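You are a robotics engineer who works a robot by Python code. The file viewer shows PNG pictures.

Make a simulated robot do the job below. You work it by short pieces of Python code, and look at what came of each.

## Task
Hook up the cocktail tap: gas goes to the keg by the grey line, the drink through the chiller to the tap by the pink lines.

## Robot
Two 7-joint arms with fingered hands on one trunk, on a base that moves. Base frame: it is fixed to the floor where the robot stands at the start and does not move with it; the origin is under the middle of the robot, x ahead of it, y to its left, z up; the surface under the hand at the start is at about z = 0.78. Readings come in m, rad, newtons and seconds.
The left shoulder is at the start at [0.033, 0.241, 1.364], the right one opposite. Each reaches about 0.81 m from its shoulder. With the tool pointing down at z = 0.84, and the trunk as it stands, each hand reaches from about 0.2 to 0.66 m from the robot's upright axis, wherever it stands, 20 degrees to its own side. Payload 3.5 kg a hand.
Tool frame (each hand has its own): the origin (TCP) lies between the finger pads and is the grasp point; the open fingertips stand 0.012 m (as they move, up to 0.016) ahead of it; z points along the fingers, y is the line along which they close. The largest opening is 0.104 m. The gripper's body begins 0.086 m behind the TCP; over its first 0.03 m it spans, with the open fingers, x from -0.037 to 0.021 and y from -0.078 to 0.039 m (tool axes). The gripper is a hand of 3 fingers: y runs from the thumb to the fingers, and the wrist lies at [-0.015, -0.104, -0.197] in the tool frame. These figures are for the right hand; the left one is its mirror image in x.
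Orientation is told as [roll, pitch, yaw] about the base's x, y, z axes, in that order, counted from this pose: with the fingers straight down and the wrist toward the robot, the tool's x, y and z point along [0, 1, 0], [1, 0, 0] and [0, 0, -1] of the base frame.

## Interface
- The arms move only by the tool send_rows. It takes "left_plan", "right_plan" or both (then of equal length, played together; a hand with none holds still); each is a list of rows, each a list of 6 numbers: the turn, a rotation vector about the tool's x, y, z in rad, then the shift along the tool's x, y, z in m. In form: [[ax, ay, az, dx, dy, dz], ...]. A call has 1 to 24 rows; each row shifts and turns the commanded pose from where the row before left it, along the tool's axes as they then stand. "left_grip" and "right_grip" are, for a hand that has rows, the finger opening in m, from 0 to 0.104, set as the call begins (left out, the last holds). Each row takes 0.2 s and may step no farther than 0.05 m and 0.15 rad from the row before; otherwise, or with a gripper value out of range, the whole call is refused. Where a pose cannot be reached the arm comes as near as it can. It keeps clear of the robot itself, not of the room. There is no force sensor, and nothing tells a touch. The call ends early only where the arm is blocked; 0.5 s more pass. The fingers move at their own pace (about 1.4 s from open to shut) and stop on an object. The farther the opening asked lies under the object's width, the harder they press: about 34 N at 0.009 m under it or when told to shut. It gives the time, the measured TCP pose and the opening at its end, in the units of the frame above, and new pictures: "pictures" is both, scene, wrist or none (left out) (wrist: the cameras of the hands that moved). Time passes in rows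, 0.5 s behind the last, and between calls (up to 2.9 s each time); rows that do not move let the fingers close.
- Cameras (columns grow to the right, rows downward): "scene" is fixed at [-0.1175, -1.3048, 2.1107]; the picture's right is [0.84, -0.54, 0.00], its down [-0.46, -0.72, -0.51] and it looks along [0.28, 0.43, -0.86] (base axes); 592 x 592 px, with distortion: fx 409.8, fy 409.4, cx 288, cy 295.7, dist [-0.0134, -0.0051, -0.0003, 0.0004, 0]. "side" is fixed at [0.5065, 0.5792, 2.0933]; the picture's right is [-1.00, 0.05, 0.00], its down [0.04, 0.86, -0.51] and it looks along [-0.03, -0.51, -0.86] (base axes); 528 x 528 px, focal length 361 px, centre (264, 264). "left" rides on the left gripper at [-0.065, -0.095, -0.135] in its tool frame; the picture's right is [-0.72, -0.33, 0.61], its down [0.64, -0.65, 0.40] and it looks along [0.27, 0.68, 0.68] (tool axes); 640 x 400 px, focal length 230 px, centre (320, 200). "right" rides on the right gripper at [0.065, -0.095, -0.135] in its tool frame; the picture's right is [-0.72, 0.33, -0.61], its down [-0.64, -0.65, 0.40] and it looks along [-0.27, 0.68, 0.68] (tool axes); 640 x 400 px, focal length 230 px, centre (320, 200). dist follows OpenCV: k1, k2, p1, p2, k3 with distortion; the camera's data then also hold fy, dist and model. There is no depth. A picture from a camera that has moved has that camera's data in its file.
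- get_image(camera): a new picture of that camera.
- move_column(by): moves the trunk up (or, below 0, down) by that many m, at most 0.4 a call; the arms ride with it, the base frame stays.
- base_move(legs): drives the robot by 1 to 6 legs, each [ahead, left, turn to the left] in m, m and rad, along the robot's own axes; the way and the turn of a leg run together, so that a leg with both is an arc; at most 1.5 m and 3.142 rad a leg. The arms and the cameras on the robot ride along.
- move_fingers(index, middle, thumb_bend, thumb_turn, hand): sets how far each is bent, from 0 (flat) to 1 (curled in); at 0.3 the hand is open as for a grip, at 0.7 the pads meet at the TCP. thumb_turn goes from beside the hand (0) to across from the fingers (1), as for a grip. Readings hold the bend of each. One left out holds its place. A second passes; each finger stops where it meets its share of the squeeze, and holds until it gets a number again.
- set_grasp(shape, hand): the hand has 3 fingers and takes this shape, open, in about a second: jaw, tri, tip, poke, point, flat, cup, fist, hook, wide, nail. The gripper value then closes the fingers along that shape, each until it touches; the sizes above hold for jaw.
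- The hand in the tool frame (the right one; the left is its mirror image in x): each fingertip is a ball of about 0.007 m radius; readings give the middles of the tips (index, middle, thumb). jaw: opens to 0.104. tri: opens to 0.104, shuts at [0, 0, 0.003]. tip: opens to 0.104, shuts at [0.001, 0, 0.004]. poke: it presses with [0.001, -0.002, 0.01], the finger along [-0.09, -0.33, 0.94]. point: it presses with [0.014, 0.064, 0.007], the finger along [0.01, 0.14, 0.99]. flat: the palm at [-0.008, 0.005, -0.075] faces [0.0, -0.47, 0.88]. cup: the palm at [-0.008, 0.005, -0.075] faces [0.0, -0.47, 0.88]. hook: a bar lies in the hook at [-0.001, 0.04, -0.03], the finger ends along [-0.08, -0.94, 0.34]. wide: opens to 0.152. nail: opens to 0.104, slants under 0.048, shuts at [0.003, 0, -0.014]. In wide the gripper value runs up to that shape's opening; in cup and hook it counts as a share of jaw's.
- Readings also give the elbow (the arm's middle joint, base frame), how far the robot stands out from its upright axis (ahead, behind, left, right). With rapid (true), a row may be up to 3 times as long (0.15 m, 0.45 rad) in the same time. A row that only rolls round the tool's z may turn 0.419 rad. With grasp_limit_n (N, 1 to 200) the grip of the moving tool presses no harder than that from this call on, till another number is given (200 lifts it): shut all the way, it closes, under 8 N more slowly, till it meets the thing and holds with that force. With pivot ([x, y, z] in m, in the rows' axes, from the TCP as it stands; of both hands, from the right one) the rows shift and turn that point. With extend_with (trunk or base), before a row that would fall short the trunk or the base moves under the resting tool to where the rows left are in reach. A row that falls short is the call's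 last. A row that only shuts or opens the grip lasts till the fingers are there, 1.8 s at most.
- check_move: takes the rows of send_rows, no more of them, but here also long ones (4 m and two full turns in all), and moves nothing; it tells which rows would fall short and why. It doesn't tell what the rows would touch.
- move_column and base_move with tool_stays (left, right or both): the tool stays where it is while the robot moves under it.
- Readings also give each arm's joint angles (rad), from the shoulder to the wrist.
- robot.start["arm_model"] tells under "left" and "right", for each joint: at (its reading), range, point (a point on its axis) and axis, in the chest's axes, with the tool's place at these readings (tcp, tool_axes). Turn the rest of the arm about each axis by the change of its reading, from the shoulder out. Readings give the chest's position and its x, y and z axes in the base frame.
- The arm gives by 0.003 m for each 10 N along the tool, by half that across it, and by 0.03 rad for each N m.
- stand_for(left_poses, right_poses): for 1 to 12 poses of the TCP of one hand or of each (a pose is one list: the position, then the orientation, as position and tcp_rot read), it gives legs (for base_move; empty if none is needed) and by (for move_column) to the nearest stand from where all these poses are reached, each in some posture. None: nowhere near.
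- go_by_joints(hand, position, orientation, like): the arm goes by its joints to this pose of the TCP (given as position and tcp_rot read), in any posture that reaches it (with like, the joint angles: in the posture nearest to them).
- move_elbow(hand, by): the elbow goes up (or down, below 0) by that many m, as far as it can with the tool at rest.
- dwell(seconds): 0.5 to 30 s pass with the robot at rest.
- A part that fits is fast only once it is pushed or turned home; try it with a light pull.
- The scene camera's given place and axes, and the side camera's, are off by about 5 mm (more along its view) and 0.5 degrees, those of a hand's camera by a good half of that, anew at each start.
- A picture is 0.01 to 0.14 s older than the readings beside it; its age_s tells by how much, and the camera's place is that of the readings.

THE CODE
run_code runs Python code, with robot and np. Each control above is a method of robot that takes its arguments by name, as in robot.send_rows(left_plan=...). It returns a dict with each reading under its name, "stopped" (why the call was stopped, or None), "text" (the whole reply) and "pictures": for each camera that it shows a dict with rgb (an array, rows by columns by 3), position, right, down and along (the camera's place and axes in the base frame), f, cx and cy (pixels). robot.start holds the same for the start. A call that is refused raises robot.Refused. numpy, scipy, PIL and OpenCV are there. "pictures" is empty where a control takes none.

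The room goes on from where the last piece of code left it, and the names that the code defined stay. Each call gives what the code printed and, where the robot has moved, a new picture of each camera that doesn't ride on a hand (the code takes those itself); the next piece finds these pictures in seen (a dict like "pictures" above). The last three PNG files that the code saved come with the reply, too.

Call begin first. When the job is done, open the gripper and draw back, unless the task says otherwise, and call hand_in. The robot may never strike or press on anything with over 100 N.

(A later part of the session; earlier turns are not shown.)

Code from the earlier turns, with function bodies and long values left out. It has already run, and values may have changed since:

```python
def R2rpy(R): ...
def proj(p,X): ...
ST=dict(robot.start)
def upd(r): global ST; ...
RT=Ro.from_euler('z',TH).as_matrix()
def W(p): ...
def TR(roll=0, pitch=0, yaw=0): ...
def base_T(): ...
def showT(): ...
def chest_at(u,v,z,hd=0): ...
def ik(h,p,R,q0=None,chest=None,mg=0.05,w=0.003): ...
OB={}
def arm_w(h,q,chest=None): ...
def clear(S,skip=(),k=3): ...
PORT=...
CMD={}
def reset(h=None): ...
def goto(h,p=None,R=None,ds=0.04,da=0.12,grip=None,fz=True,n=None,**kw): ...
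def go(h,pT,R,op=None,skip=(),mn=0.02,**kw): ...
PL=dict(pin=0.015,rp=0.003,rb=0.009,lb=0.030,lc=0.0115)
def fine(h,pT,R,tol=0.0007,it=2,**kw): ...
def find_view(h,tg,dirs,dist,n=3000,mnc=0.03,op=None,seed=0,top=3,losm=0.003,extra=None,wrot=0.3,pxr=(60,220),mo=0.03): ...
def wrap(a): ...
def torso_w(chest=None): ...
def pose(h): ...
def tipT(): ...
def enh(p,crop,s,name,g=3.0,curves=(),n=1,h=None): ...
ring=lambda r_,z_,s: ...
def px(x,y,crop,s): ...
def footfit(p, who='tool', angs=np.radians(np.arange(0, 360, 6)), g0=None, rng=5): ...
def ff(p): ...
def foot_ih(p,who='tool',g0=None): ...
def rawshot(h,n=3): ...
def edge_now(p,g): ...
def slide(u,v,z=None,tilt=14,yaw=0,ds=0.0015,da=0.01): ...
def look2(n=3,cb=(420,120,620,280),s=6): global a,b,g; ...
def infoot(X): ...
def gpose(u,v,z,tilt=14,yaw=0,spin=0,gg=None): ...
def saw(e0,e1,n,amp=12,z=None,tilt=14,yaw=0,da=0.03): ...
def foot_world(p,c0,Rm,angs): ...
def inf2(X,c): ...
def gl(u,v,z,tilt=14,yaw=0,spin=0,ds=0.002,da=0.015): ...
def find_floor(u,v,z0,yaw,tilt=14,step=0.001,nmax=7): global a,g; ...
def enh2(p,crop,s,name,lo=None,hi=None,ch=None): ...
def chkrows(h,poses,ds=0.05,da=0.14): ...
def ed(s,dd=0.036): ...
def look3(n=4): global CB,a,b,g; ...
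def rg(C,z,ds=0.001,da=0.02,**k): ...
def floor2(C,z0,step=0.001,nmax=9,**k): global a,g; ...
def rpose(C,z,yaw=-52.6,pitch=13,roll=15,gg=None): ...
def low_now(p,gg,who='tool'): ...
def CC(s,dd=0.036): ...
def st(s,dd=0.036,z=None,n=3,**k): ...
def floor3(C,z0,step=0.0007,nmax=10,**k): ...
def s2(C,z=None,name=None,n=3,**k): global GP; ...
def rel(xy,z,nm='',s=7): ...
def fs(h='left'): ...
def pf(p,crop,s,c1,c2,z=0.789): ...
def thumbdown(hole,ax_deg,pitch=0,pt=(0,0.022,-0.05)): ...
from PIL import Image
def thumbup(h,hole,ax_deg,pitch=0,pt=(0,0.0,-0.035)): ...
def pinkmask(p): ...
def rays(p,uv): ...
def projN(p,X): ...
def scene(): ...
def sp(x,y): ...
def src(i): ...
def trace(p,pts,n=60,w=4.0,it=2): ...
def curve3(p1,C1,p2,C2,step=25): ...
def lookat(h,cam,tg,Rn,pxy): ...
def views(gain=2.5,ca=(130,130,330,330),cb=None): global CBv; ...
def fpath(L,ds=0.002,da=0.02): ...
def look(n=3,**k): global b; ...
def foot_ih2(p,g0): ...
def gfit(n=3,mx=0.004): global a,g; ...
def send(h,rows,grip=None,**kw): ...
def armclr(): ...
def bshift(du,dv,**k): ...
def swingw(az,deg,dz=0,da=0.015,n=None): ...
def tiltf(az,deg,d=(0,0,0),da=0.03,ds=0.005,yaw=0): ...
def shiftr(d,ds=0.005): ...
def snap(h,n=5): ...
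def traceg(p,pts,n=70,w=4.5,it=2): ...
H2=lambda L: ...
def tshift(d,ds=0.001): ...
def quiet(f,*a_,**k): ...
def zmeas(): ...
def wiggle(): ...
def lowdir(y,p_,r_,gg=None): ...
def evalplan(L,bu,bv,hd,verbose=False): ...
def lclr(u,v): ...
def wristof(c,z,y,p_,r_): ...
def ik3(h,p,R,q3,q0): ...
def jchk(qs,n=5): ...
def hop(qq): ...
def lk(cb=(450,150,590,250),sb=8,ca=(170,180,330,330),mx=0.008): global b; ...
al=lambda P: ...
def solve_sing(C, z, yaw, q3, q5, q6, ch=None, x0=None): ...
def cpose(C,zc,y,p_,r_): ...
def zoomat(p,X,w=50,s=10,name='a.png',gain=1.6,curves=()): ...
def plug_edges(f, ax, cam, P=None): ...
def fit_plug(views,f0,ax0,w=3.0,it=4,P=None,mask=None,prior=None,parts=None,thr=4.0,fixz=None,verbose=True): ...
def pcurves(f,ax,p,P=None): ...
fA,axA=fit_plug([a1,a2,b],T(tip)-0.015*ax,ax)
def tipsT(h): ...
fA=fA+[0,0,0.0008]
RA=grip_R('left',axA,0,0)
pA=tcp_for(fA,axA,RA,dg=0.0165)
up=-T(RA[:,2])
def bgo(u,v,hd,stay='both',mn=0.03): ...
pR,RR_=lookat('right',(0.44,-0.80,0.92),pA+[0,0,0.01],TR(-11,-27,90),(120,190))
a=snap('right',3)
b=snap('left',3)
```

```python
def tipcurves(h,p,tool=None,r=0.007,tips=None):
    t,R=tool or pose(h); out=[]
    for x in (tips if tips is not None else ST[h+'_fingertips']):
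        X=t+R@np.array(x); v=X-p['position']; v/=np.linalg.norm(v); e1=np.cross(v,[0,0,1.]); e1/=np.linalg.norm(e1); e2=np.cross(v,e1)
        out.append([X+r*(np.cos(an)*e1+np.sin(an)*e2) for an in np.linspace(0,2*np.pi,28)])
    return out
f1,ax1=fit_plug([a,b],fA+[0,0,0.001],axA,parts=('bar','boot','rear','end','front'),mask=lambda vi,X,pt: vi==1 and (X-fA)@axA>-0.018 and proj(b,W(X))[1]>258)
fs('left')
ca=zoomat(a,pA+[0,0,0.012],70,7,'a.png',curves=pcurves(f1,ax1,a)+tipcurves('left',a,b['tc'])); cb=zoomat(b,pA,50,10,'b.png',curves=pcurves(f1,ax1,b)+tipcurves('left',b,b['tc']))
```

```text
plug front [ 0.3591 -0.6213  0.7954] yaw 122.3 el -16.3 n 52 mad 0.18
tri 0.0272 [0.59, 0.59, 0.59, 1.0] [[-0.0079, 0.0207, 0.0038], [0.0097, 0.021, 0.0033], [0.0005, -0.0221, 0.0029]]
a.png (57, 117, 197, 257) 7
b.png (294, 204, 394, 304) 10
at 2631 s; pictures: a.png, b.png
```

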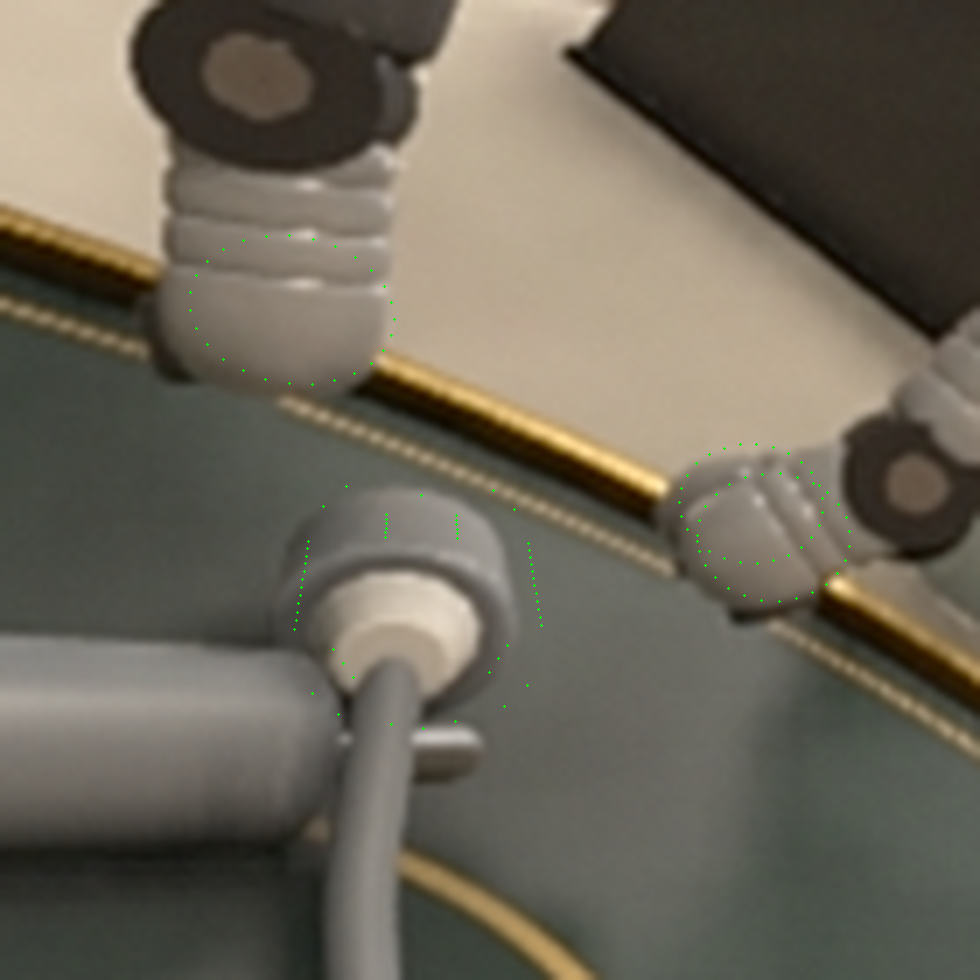

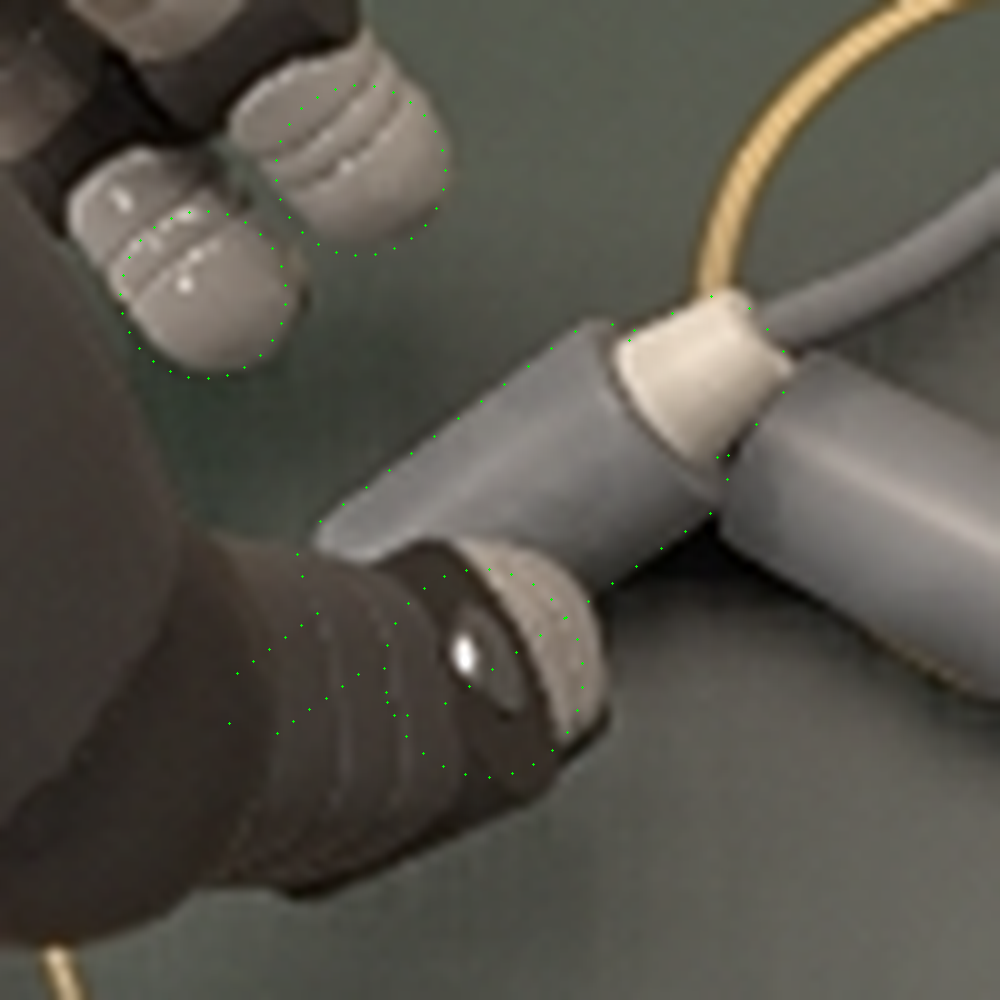

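```python
goto('left',W(pA+0.0015*up),RA,ds=0.004,fz=False)
a=snap('right',3); b=snap('left',2); fs('left')
ca=zoomat(a,pA+[0,0,0.004],70,7,'a.png',curves=tipcurves('left',a,b['tc'])); cb=zoomat(b,pA,50,10,'b.png',curves=tipcurves('left',b,b['tc']))
```

```text
left T [ 0.3687 -0.6353  0.8033] err mm [ 1.9 -1.5  0.3] fk [ 0.9 -0.7  1.3] rot [-3. -5.  4.] open 0.0272
23 right [ 0.4384 -0.8059  0.9192]
24 left [ 0.2914 -0.6921  0.9537]
tri 0.0272 [0.59, 0.59, 0.59, 1.0] [[-0.0079, 0.0207, 0.0038], [0.0097, 0.021, 0.0033], [0.0005, -0.0221, 0.0029]]
a.png (51, 125, 191, 265) 7
b.png (278, 197, 378, 297) 10
at 2634 s; pictures: scene, side, a.png, b.png
```

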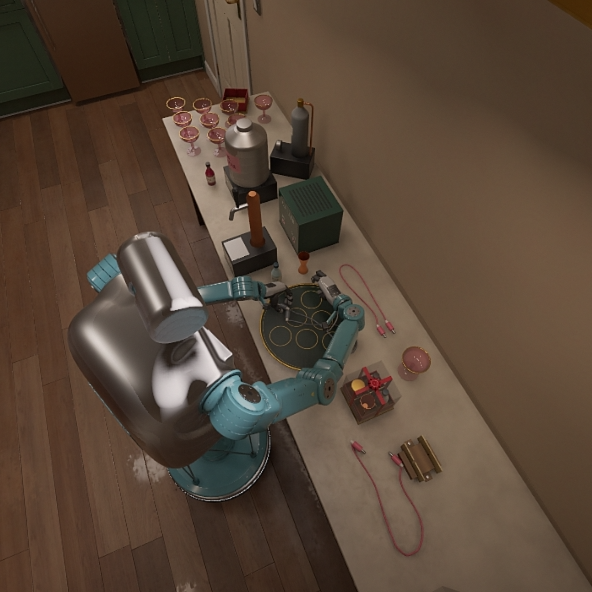

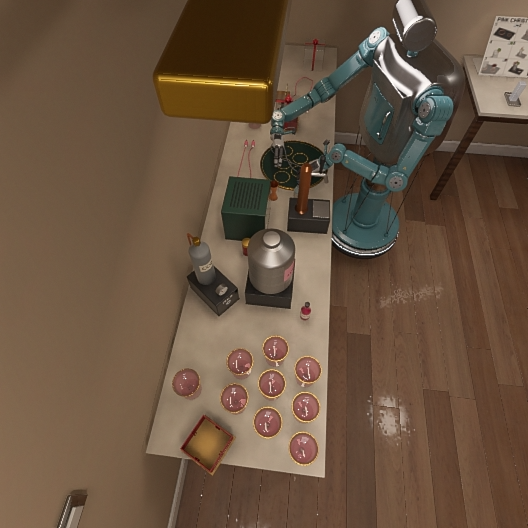

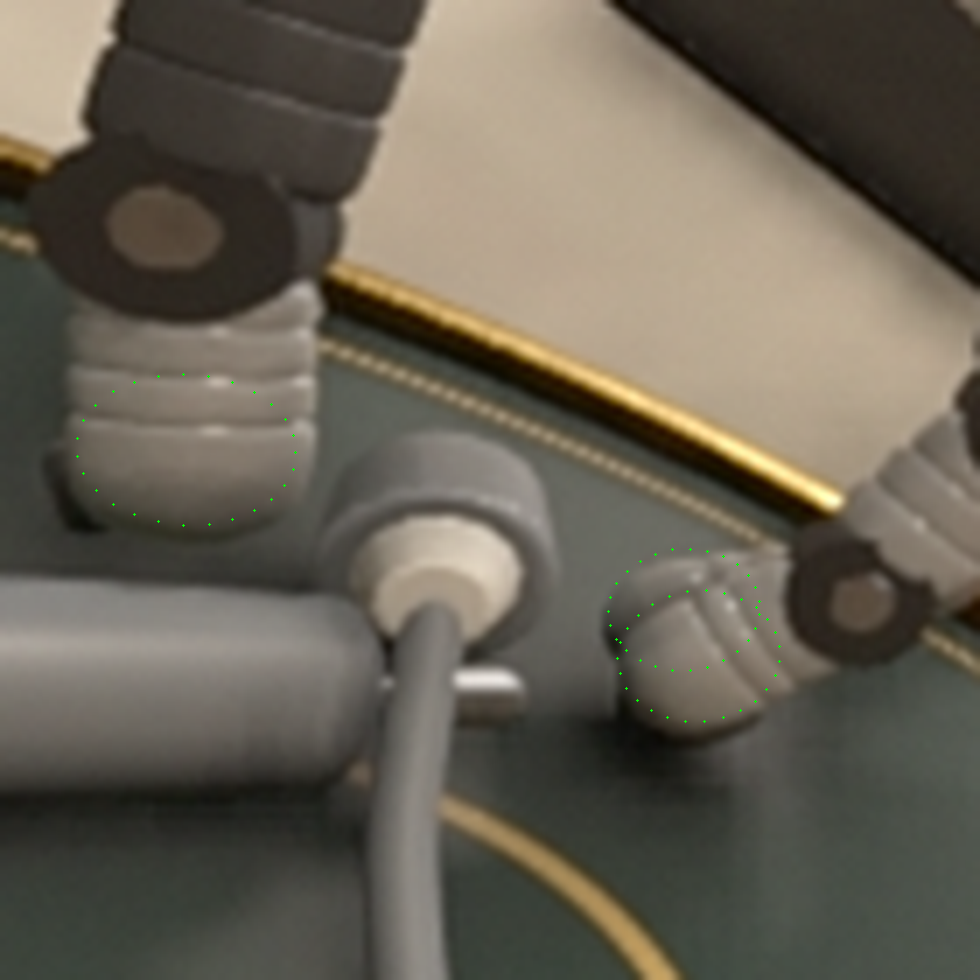

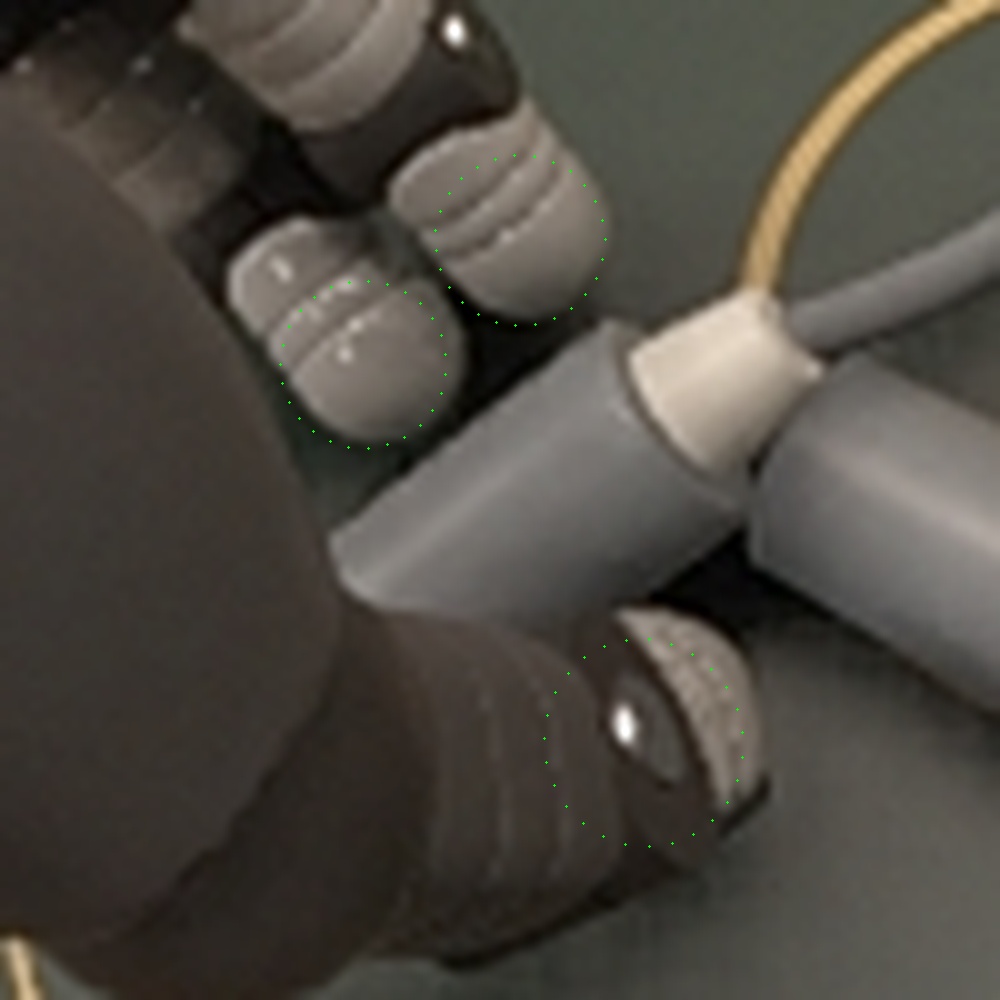

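```python
goto('left',CMD['left'][0]-W(0.0008*up),RA,ds=0.004,fz=False)
r=send('left',[[0]*6]*2,grip=0.0,grasp_limit_n=3); t0=ST['time']; fs('left')
upd(robot.dwell(seconds=1)); fs('left')
def strip(ps,cr,s,name,gain=1.6):
    ims=[]
    for p in ps:
        x=np.clip(255*(p['rgb'].astype(float)*gain/255)**0.8,0,255).astype(np.uint8); c=cr(p) if callable(cr) else cr
        im=Image.fromarray(x).crop(c); ims.append(np.array(im.resize((int(im.width*s),int(im.height*s)),Image.LANCZOS)))
    rows=[np.hstack(ims[i:i+2]+[np.zeros_like(ims[0])]*(2-len(ims[i:i+2]))) for i in range(0,len(ims),2)]
    Image.fromarray(np.vstack(rows)).save(name)
SA=[rawshot('right',1)]; SB=[rawshot('left',1)]
goto('left',CMD['left'][0]+W(np.array([0,0,0.015])),RA,ds=0.005,fz=False); fs('left'); SA.append(rawshot('right',1)); SB.append(rawshot('left',1))
for i in range(2):
    upd(robot.dwell(seconds=15)); print(ST['time']-t0); fs('left'); SA.append(rawshot('right',1)); SB.append(rawshot('left',1))
strip(SA,(65,125,185,235),5,'a.png'); strip(SB,(288,207,368,287),7,'b.png')
```

```text
left T [ 0.3671 -0.6337  0.8031] err mm [0.2 0.3 0.8] fk [0.7 0.3 0.7] rot [-2. -7.  4.] open 0.0272
tri 0.0123 [0.65, 0.65, 0.63, 1.0] [[-0.0094, 0.0124, 0.0044], [0.0087, 0.0133, 0.0038], [0.0001, -0.0174, 0.0023]]
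tri 0.0129 [0.65, 0.65, 0.63, 1.0] [[-0.0086, 0.0123, 0.0049], [0.0087, 0.0133, 0.0038], [0.0001, -0.0174, 0.0023]]
left T [ 0.3694 -0.6355  0.8185] err mm [ 2.4 -1.4  1.2] fk [ 1.  -1.7  2. ] rot [-2. -7.  4.] open 0.0129
tri 0.0129 [0.65, 0.65, 0.63, 1.0] [[-0.0086, 0.0123, 0.0049], [0.0087, 0.0133, 0.0038], [0.0001, -0.0174, 0.0023]]
17.300000000000182
tri 0.0124 [0.66, 0.66, 0.63, 1.0] [[-0.0086, 0.0123, 0.0049], [0.0091, 0.0121, 0.0047], [-0.001, -0.0169, 0.003]]
32.30000000000018
tri 0.0124 [0.66, 0.66, 0.63, 1.0] [[-0.0086, 0.0123, 0.0049], [0.0091, 0.0121, 0.0047], [-0.001, -0.0169, 0.003]]
at 2668 s; pictures: scene, side, a.png, b.png
```

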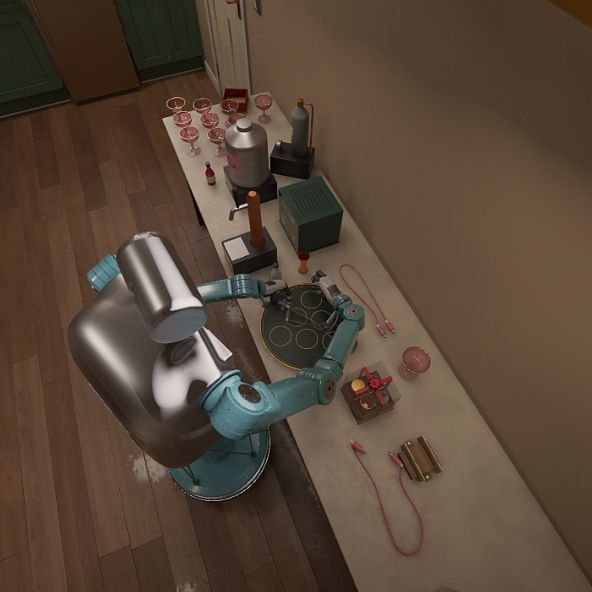

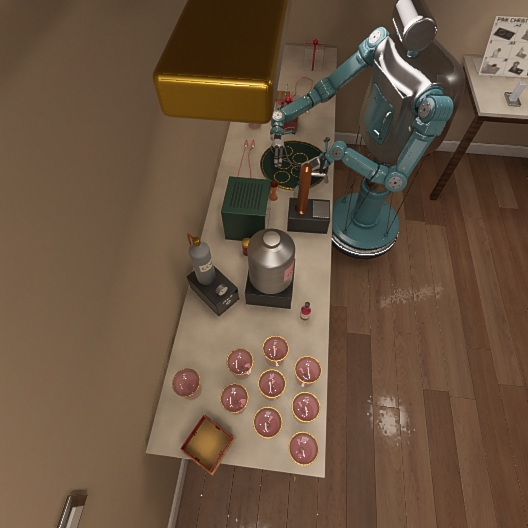

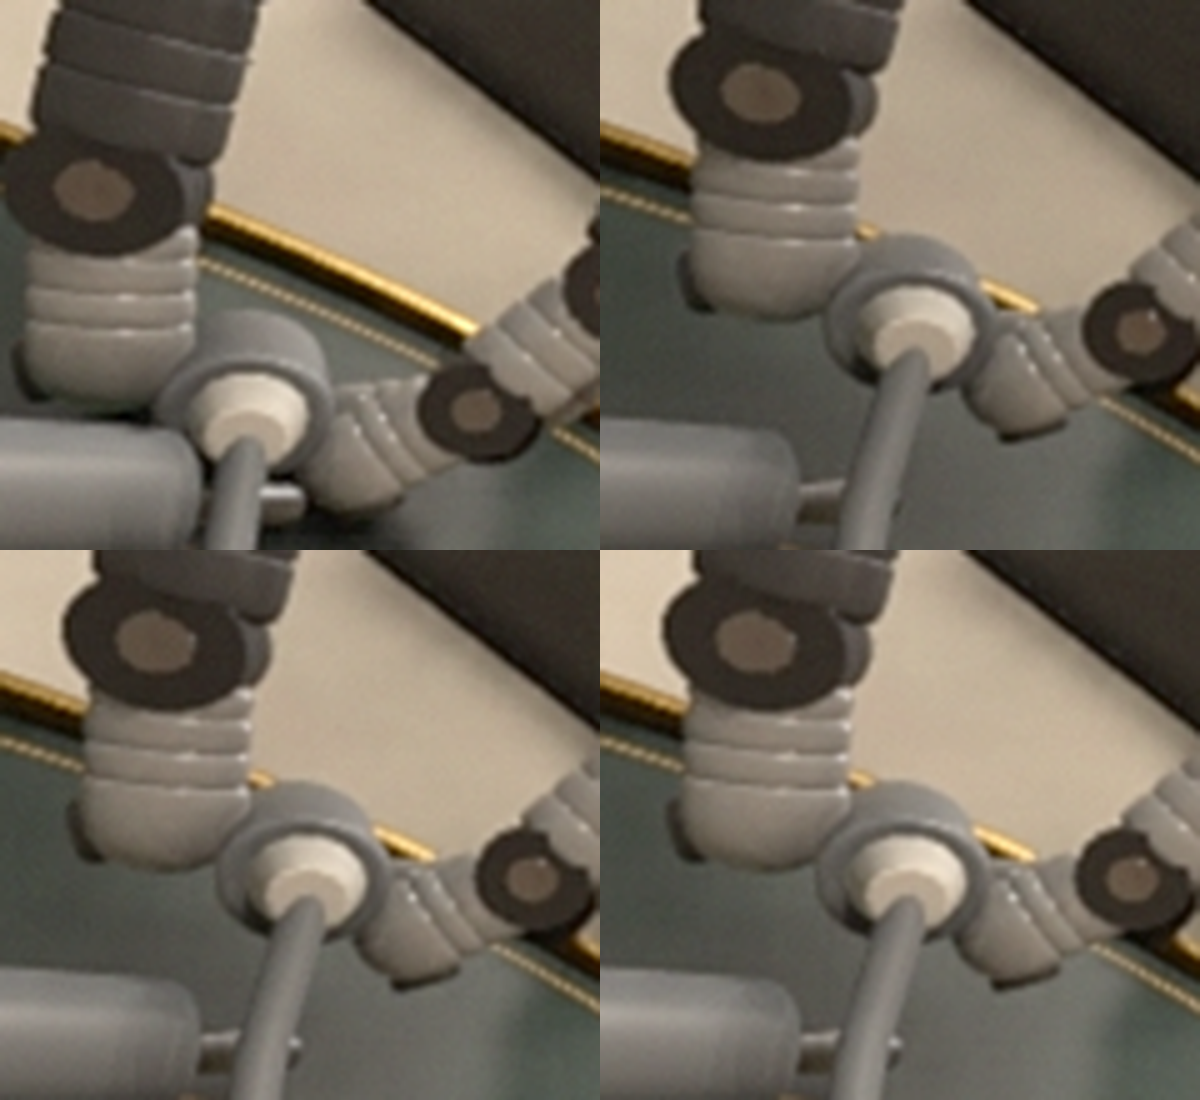

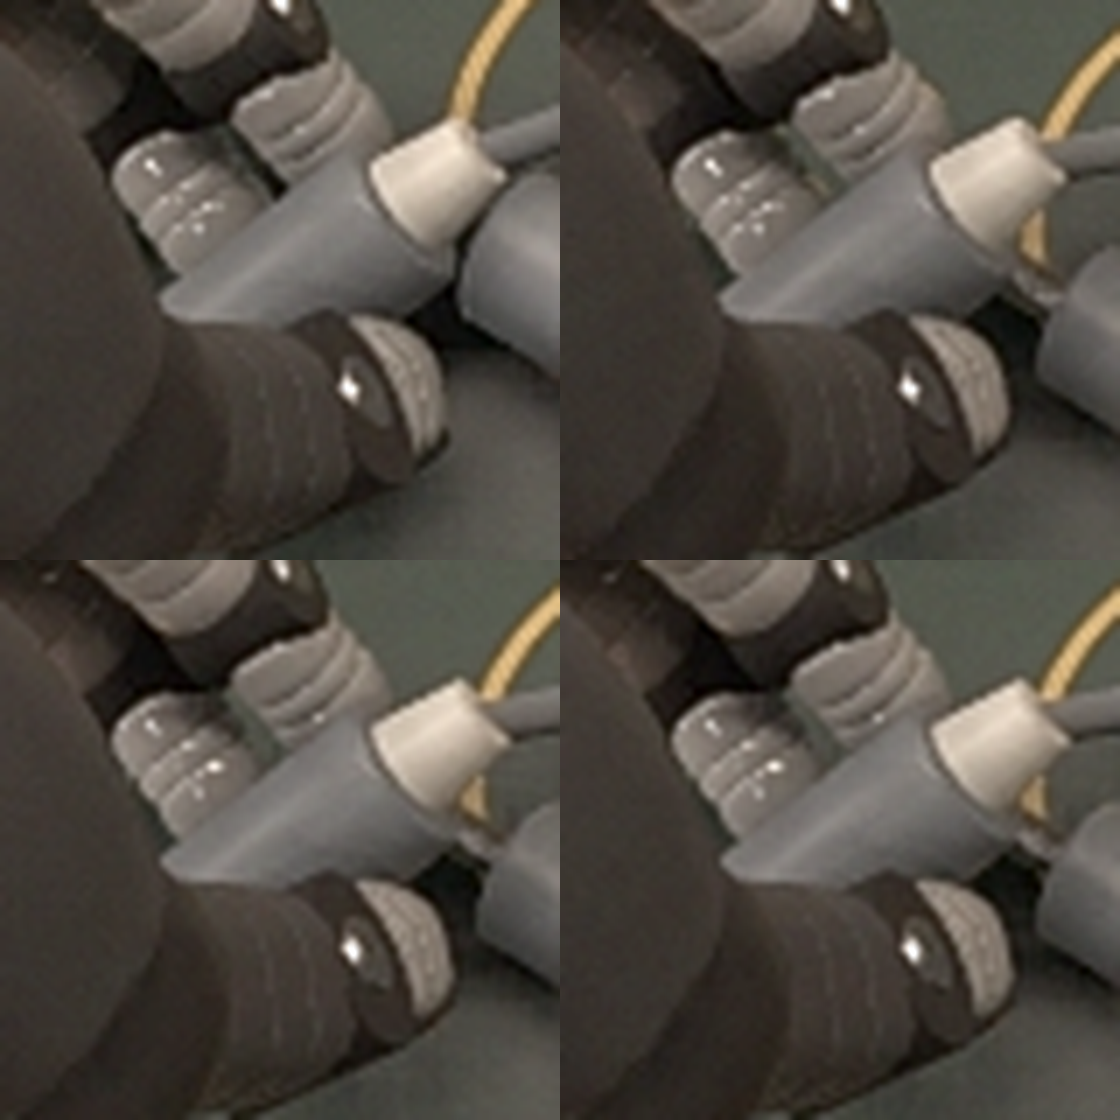

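```python
SA=[rawshot('right',1)]; SB=[rawshot('left',1)]
for F,dt in ((8,5),(15,3),(15,6)):
    send('left',[[0]*6]*2,grip=0.0,grasp_limit_n=F); upd(robot.dwell(seconds=dt)); print(F,ST['time']-t0); fs('left'); SA.append(rawshot('right',1)); SB.append(rawshot('left',1))
send('left',[[0]*6]*2,grip=0.0,grasp_limit_n=3); fs('left')
strip(SA,(65,125,185,235),5,'a.png'); strip(SB,(288,207,368,287),7,'b.png')
```

```text
8 38.0
tri 0.0109 [0.66, 0.66, 0.64, 1.0] [[-0.0076, 0.0108, 0.0041], [0.0079, 0.0115, 0.0047], [-0.0001, -0.0167, 0.0033]]
15 41.5
tri 0.0113 [0.66, 0.66, 0.64, 1.0] [[-0.0081, 0.0114, 0.0031], [0.0084, 0.0122, 0.0044], [-0.0012, -0.0147, 0.0033]]
15 48.0
tri 0.0109 [0.66, 0.66, 0.64, 1.0] [[-0.0081, 0.0114, 0.0031], [0.0076, 0.0123, 0.0034], [-0.001, -0.0148, 0.0034]]
tri 0.0115 [0.65, 0.66, 0.64, 1.0] [[-0.009, 0.012, 0.0051], [0.0076, 0.0123, 0.0034], [-0.001, -0.0172, 0.0032]]
at 2685 s; pictures: scene, side, a.png, b.png
```

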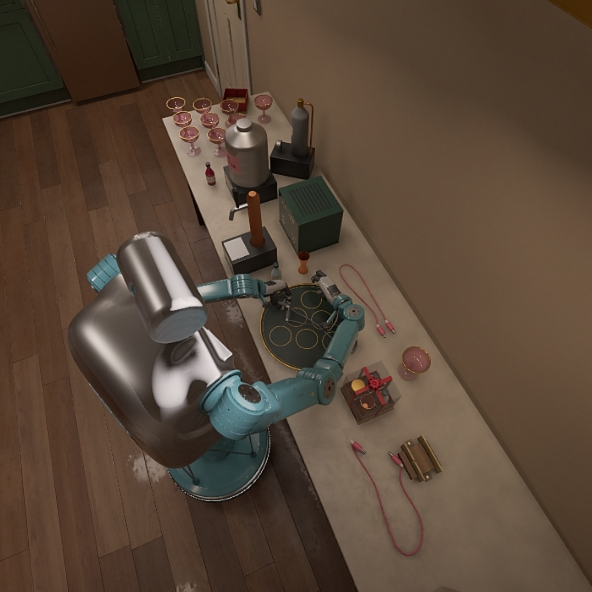

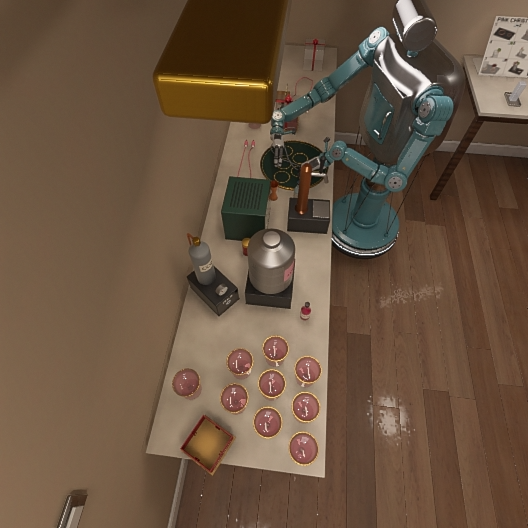

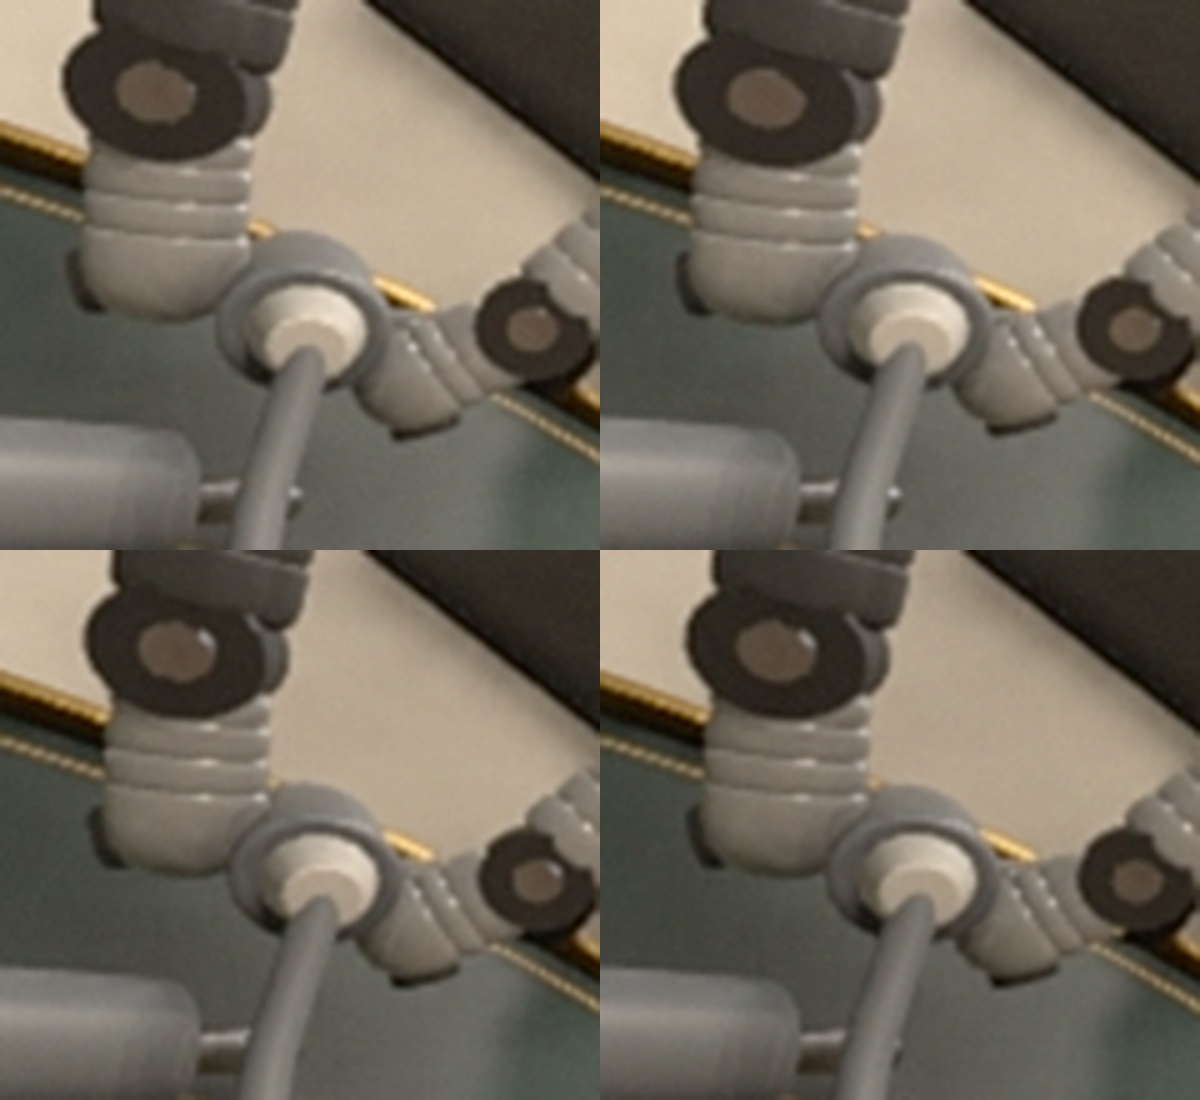

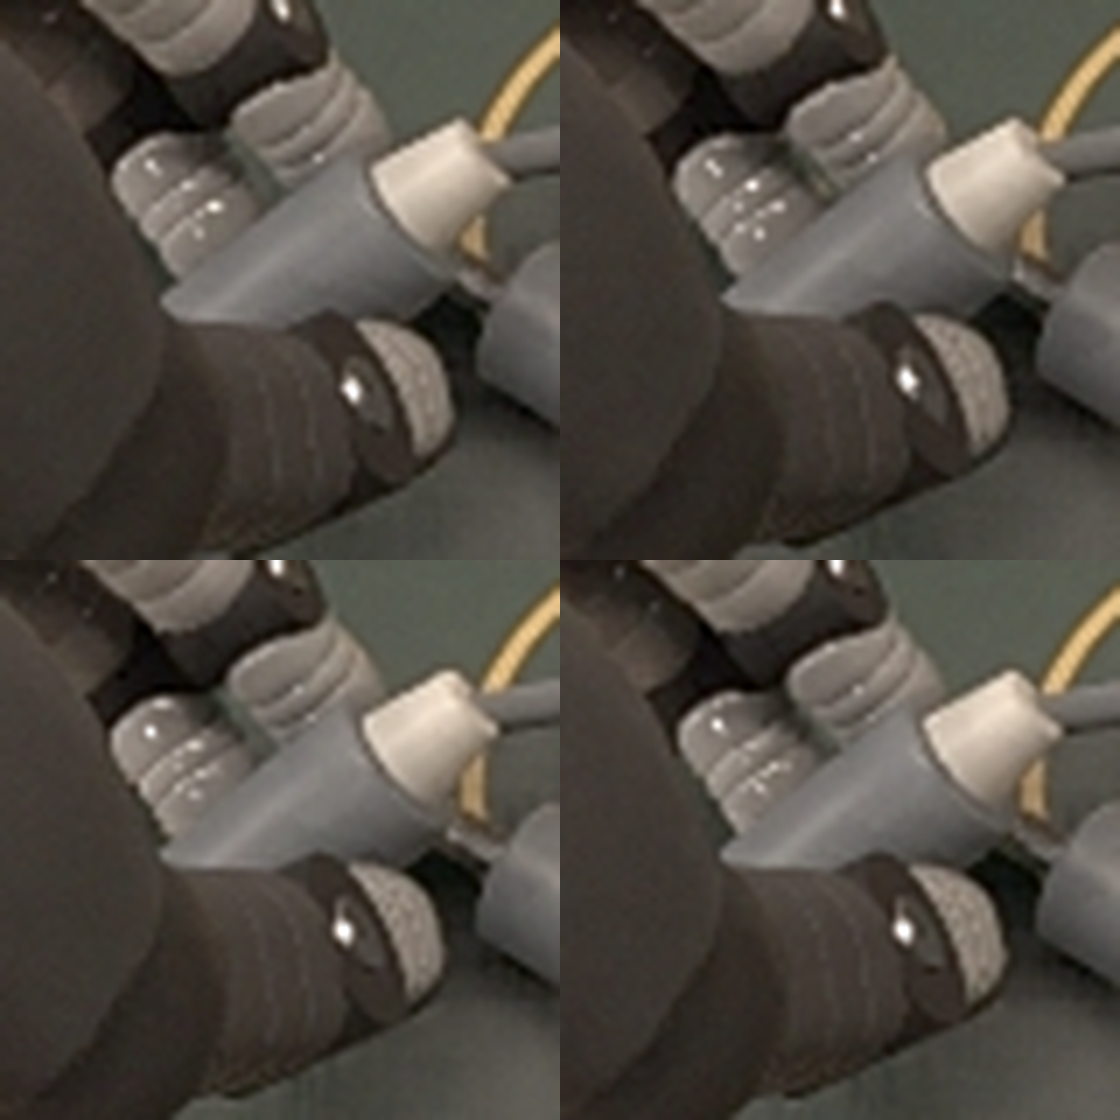

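```python
import inspect
print(PL); print(PORT)
for k,v_ in OB.items(): print(k, v_)
showT()
```

```text
{'pin': 0.015, 'rp': 0.003, 'rb': 0.009, 'lb': 0.0315, 'lc': 0.0102}
{'kgas': array([0.3741, 0.0227, 0.8294]), 'kdrink': array([ 0.3738, -0.0736,  0.8295]), 'cin': array([ 0.5074, -0.2842,  0.8298]), 'cout': [0.504, -0.385, 0.83], 'tap': array([ 0.2424, -0.3781,  0.8293])}
table ('b', array([ 0.5075, -0.614 ,  0.767 ]), array([0.2905, 1.238 , 0.013 ]), np.float64(0.0))
wall ('b', array([0.9125, 0.    , 1.25  ]), array([0.0875, 3.    , 1.25  ]), np.float64(0.0))
kegb ('b', array([ 0.464 , -0.0265,  0.825 ]), array([0.09  , 0.0875, 0.045 ]), np.float64(0.0))
keg ('c', array([ 0.463, -0.026,  0.93 ]), 0.083, 0.15000000000000002)
kegn ('c', array([ 0.463 , -0.026 ,  0.9525]), 0.05, 0.1725)
gasb ('b', array([0.6842, 0.0299, 0.8245]), array([0.09  , 0.055 , 0.0455]), np.float64(-0.6706166873562136))
gas ('c', array([0.7061, 0.0125, 0.96  ]), 0.037, 0.17999999999999994)
gauge ('c', array([0.6372, 0.0672, 0.8485]), 0.022, 0.0685)
pipe ('c', array([ 0.7468, -0.0198,  0.955 ]), 0.006, 0.17499999999999993)
chil ('b', array([ 0.598 , -0.3325,  0.875 ]), array([0.092 , 0.0925, 0.095 ]), np.float64(0.0))
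tapb ('b', array([ 0.332, -0.379,  0.825]), array([0.09 , 0.055, 0.045]), np.float64(0.0))
tower ('c', array([ 0.372 , -0.379 ,  0.9575]), 0.023, 0.1775)
spout ('b', array([ 0.315, -0.379,  1.115]), array([0.045, 0.013, 0.085]), np.float64(0.0))
glassR ('c', array([ 0.665, -1.01 ,  0.84 ]), 0.045, 0.06)
bottle ('c', array([0.312 , 0.086 , 0.8375]), 0.02, 0.057499999999999996)
jar ('c', array([ 0.556, -0.176,  0.828]), 0.021, 0.04799999999999999)
jigger ('c', array([ 0.505, -0.495,  0.825]), 0.022, 0.044999999999999984)
sbottle ('c', array([ 0.39  , -0.5   ,  0.8325]), 0.017, 0.05249999999999999)
gift ('b', array([ 0.49, -1.04,  0.85]), array([0.07, 0.07, 0.07]), np.float64(0.0))
tray ('c', array([ 0.425 , -0.72  ,  0.7875]), 0.18, 0.007500000000000007)
rib ('b', array([ 0.54 , -1.27 ,  0.805]), array([0.06 , 0.06 , 0.025]), np.float64(0.0))
g0 ('c', array([0.528 , 0.3226, 0.84  ]), 0.046, 0.06)
g1 ('c', array([0.4167, 0.2652, 0.84  ]), 0.046, 0.06)
g2 ('c', array([0.3018, 0.3229, 0.84  ]), 0.046, 0.06)
g3 ('c', array([0.4148, 0.3811, 0.84  ]), 0.046, 0.06)
g4 ('c', array([0.5298, 0.4378, 0.84  ]), 0.046, 0.06)
g5 ('c', array([0.3019, 0.4384, 0.84  ]), 0.046, 0.06)
g6 ('c', array([0.4179, 0.4983, 0.84  ]), 0.046, 0.06)
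g7 ('c', array([0.298 , 0.5574, 0.8335]), 0.046, 0.05349999999999999)
switch ('b', array([0.8325, 0.7796, 1.1698]), array([0.0175, 0.055 , 0.08  ]), np.float64(0.0))
round ('c', array([-1.68, -0.05,  0.55]), 0.52, 0.55)
booth ('b', array([-2.5  , -0.115,  0.5  ]), array([0.7  , 1.235, 0.5  ]), np.float64(0.0))
t2 ('b', array([-1.13, -1.57,  0.38]), array([0.55, 0.33, 0.38]), np.float64(0.0))
t3 ('b', array([-2.7375,  2.5   ,  0.76  ]), array([0.8625, 0.29  , 0.02  ]), np.float64(0.0))
cab ('b', array([-0.25 ,  2.575,  0.475]), array([1.1  , 0.325, 0.475]), np.float64(0.0))
legFL ('b', array([0.2695, 0.581 , 0.3775]), array([0.0235, 0.025 , 0.3775]), np.float64(0.0))
legBL ('b', array([0.7565, 0.581 , 0.3775]), array([0.0225, 0.025 , 0.3775]), np.float64(0.0))
apron ('b', array([ 0.5115, -0.613 ,  0.7265]), array([0.2685, 1.217 , 0.0305]), np.float64(0.0))
wall3 ('b', array([-1.5 ,  2.88,  1.25]), array([2.5 , 0.07, 1.25]), np.float64(0.0))
k_base ('c', array([-2.319,  2.386,  0.805]), 0.125, 0.024999999999999967)
k_prop ('c', array([-2.04 ,  2.42 ,  0.805]), 0.08, 0.024999999999999967)
k_rack ('b', array([-2.075,  2.59 ,  0.89 ]), array([0.175, 0.04 , 0.11 ]), np.float64(0.0))
k_card ('b', array([-2.565,  2.685,  0.915]), array([0.195, 0.105, 0.135]), np.float64(0.0))
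k_trees ('b', array([-2.55  ,  2.3225,  0.81  ]), array([0.08  , 0.0225, 0.03  ]), np.float64(0.0))
k_disc ('c', array([-2.713,  2.34 ,  0.81 ]), 0.055, 0.02999999999999997)
k_sp ('c', array([-2.713,  2.34 ,  0.93 ]), 0.01, 0.15000000000000002)
wallS ('b', array([-1.    , -1.9875,  1.25  ]), array([2.    , 0.1125, 1.25  ]), np.float64(0.0))
cover ('b', array([ 0.372, -1.636,  0.843]), array([0.062, 0.062, 0.063]), np.float64(0.0))
bow ('c', array([ 0.372 , -1.636 ,  0.8535]), 0.022, 0.07350000000000001)
dframe ('b', array([0.8275, 1.005 , 1.05  ]), array([0.0225, 0.03  , 1.05  ]), np.float64(0.0))
dhandle ('b', array([0.7925, 1.1626, 1.0172]), array([0.0375, 0.09  , 0.03  ]), np.float64(0.0))
rbox ('b', array([0.6  , 0.577, 0.807]), array([0.064 , 0.064 , 0.0275]), np.float64(-0.4537856055185257))
pink2 ('b', array([ 0.42 , -1.33 ,  0.795]), array([0.08 , 0.19 , 0.015]), 0.0)
glassP ('c', array([0.692 , 0.41  , 0.8335]), 0.046, 0.05349999999999999)
left T [ 0.3689 -0.6354  0.8183] rpy [-21.4  -0.3  31.1] open 0.0115 q [0.325, 0.218, -0.681, 1.831, 0.0, -1.187, 1.037] elb [-0.029  -0.5297  0.9434]
right T [ 0.4943 -0.6387  0.8671] rpy [  1.  -37.4  92.5] open 0.0303 q [0.822, 0.195, -0.627, 0.88, 1.861, -0.904, -1.508] elb [ 0.3092 -1.0087  1.0177]
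base (array([-0.0523, -0.853 ]), 0.387) chest [-0.0166 -0.8361  1.2337] t 2684.6
at 2685 s; pictures: none, as the robot has not moved
```

```python
pl=snap('left'); pr=snap('right')
enh(pl,(0,0,640,400),2,'a.png',g=1.5); enh(pr,(0,0,640,400),2,'b.png',g=1.5)
```

```text
25 left [ 0.2907 -0.6927  0.9688]
26 right [ 0.4384 -0.8059  0.9192]
at 2686 s; pictures: scene, side, a.png, b.png
```

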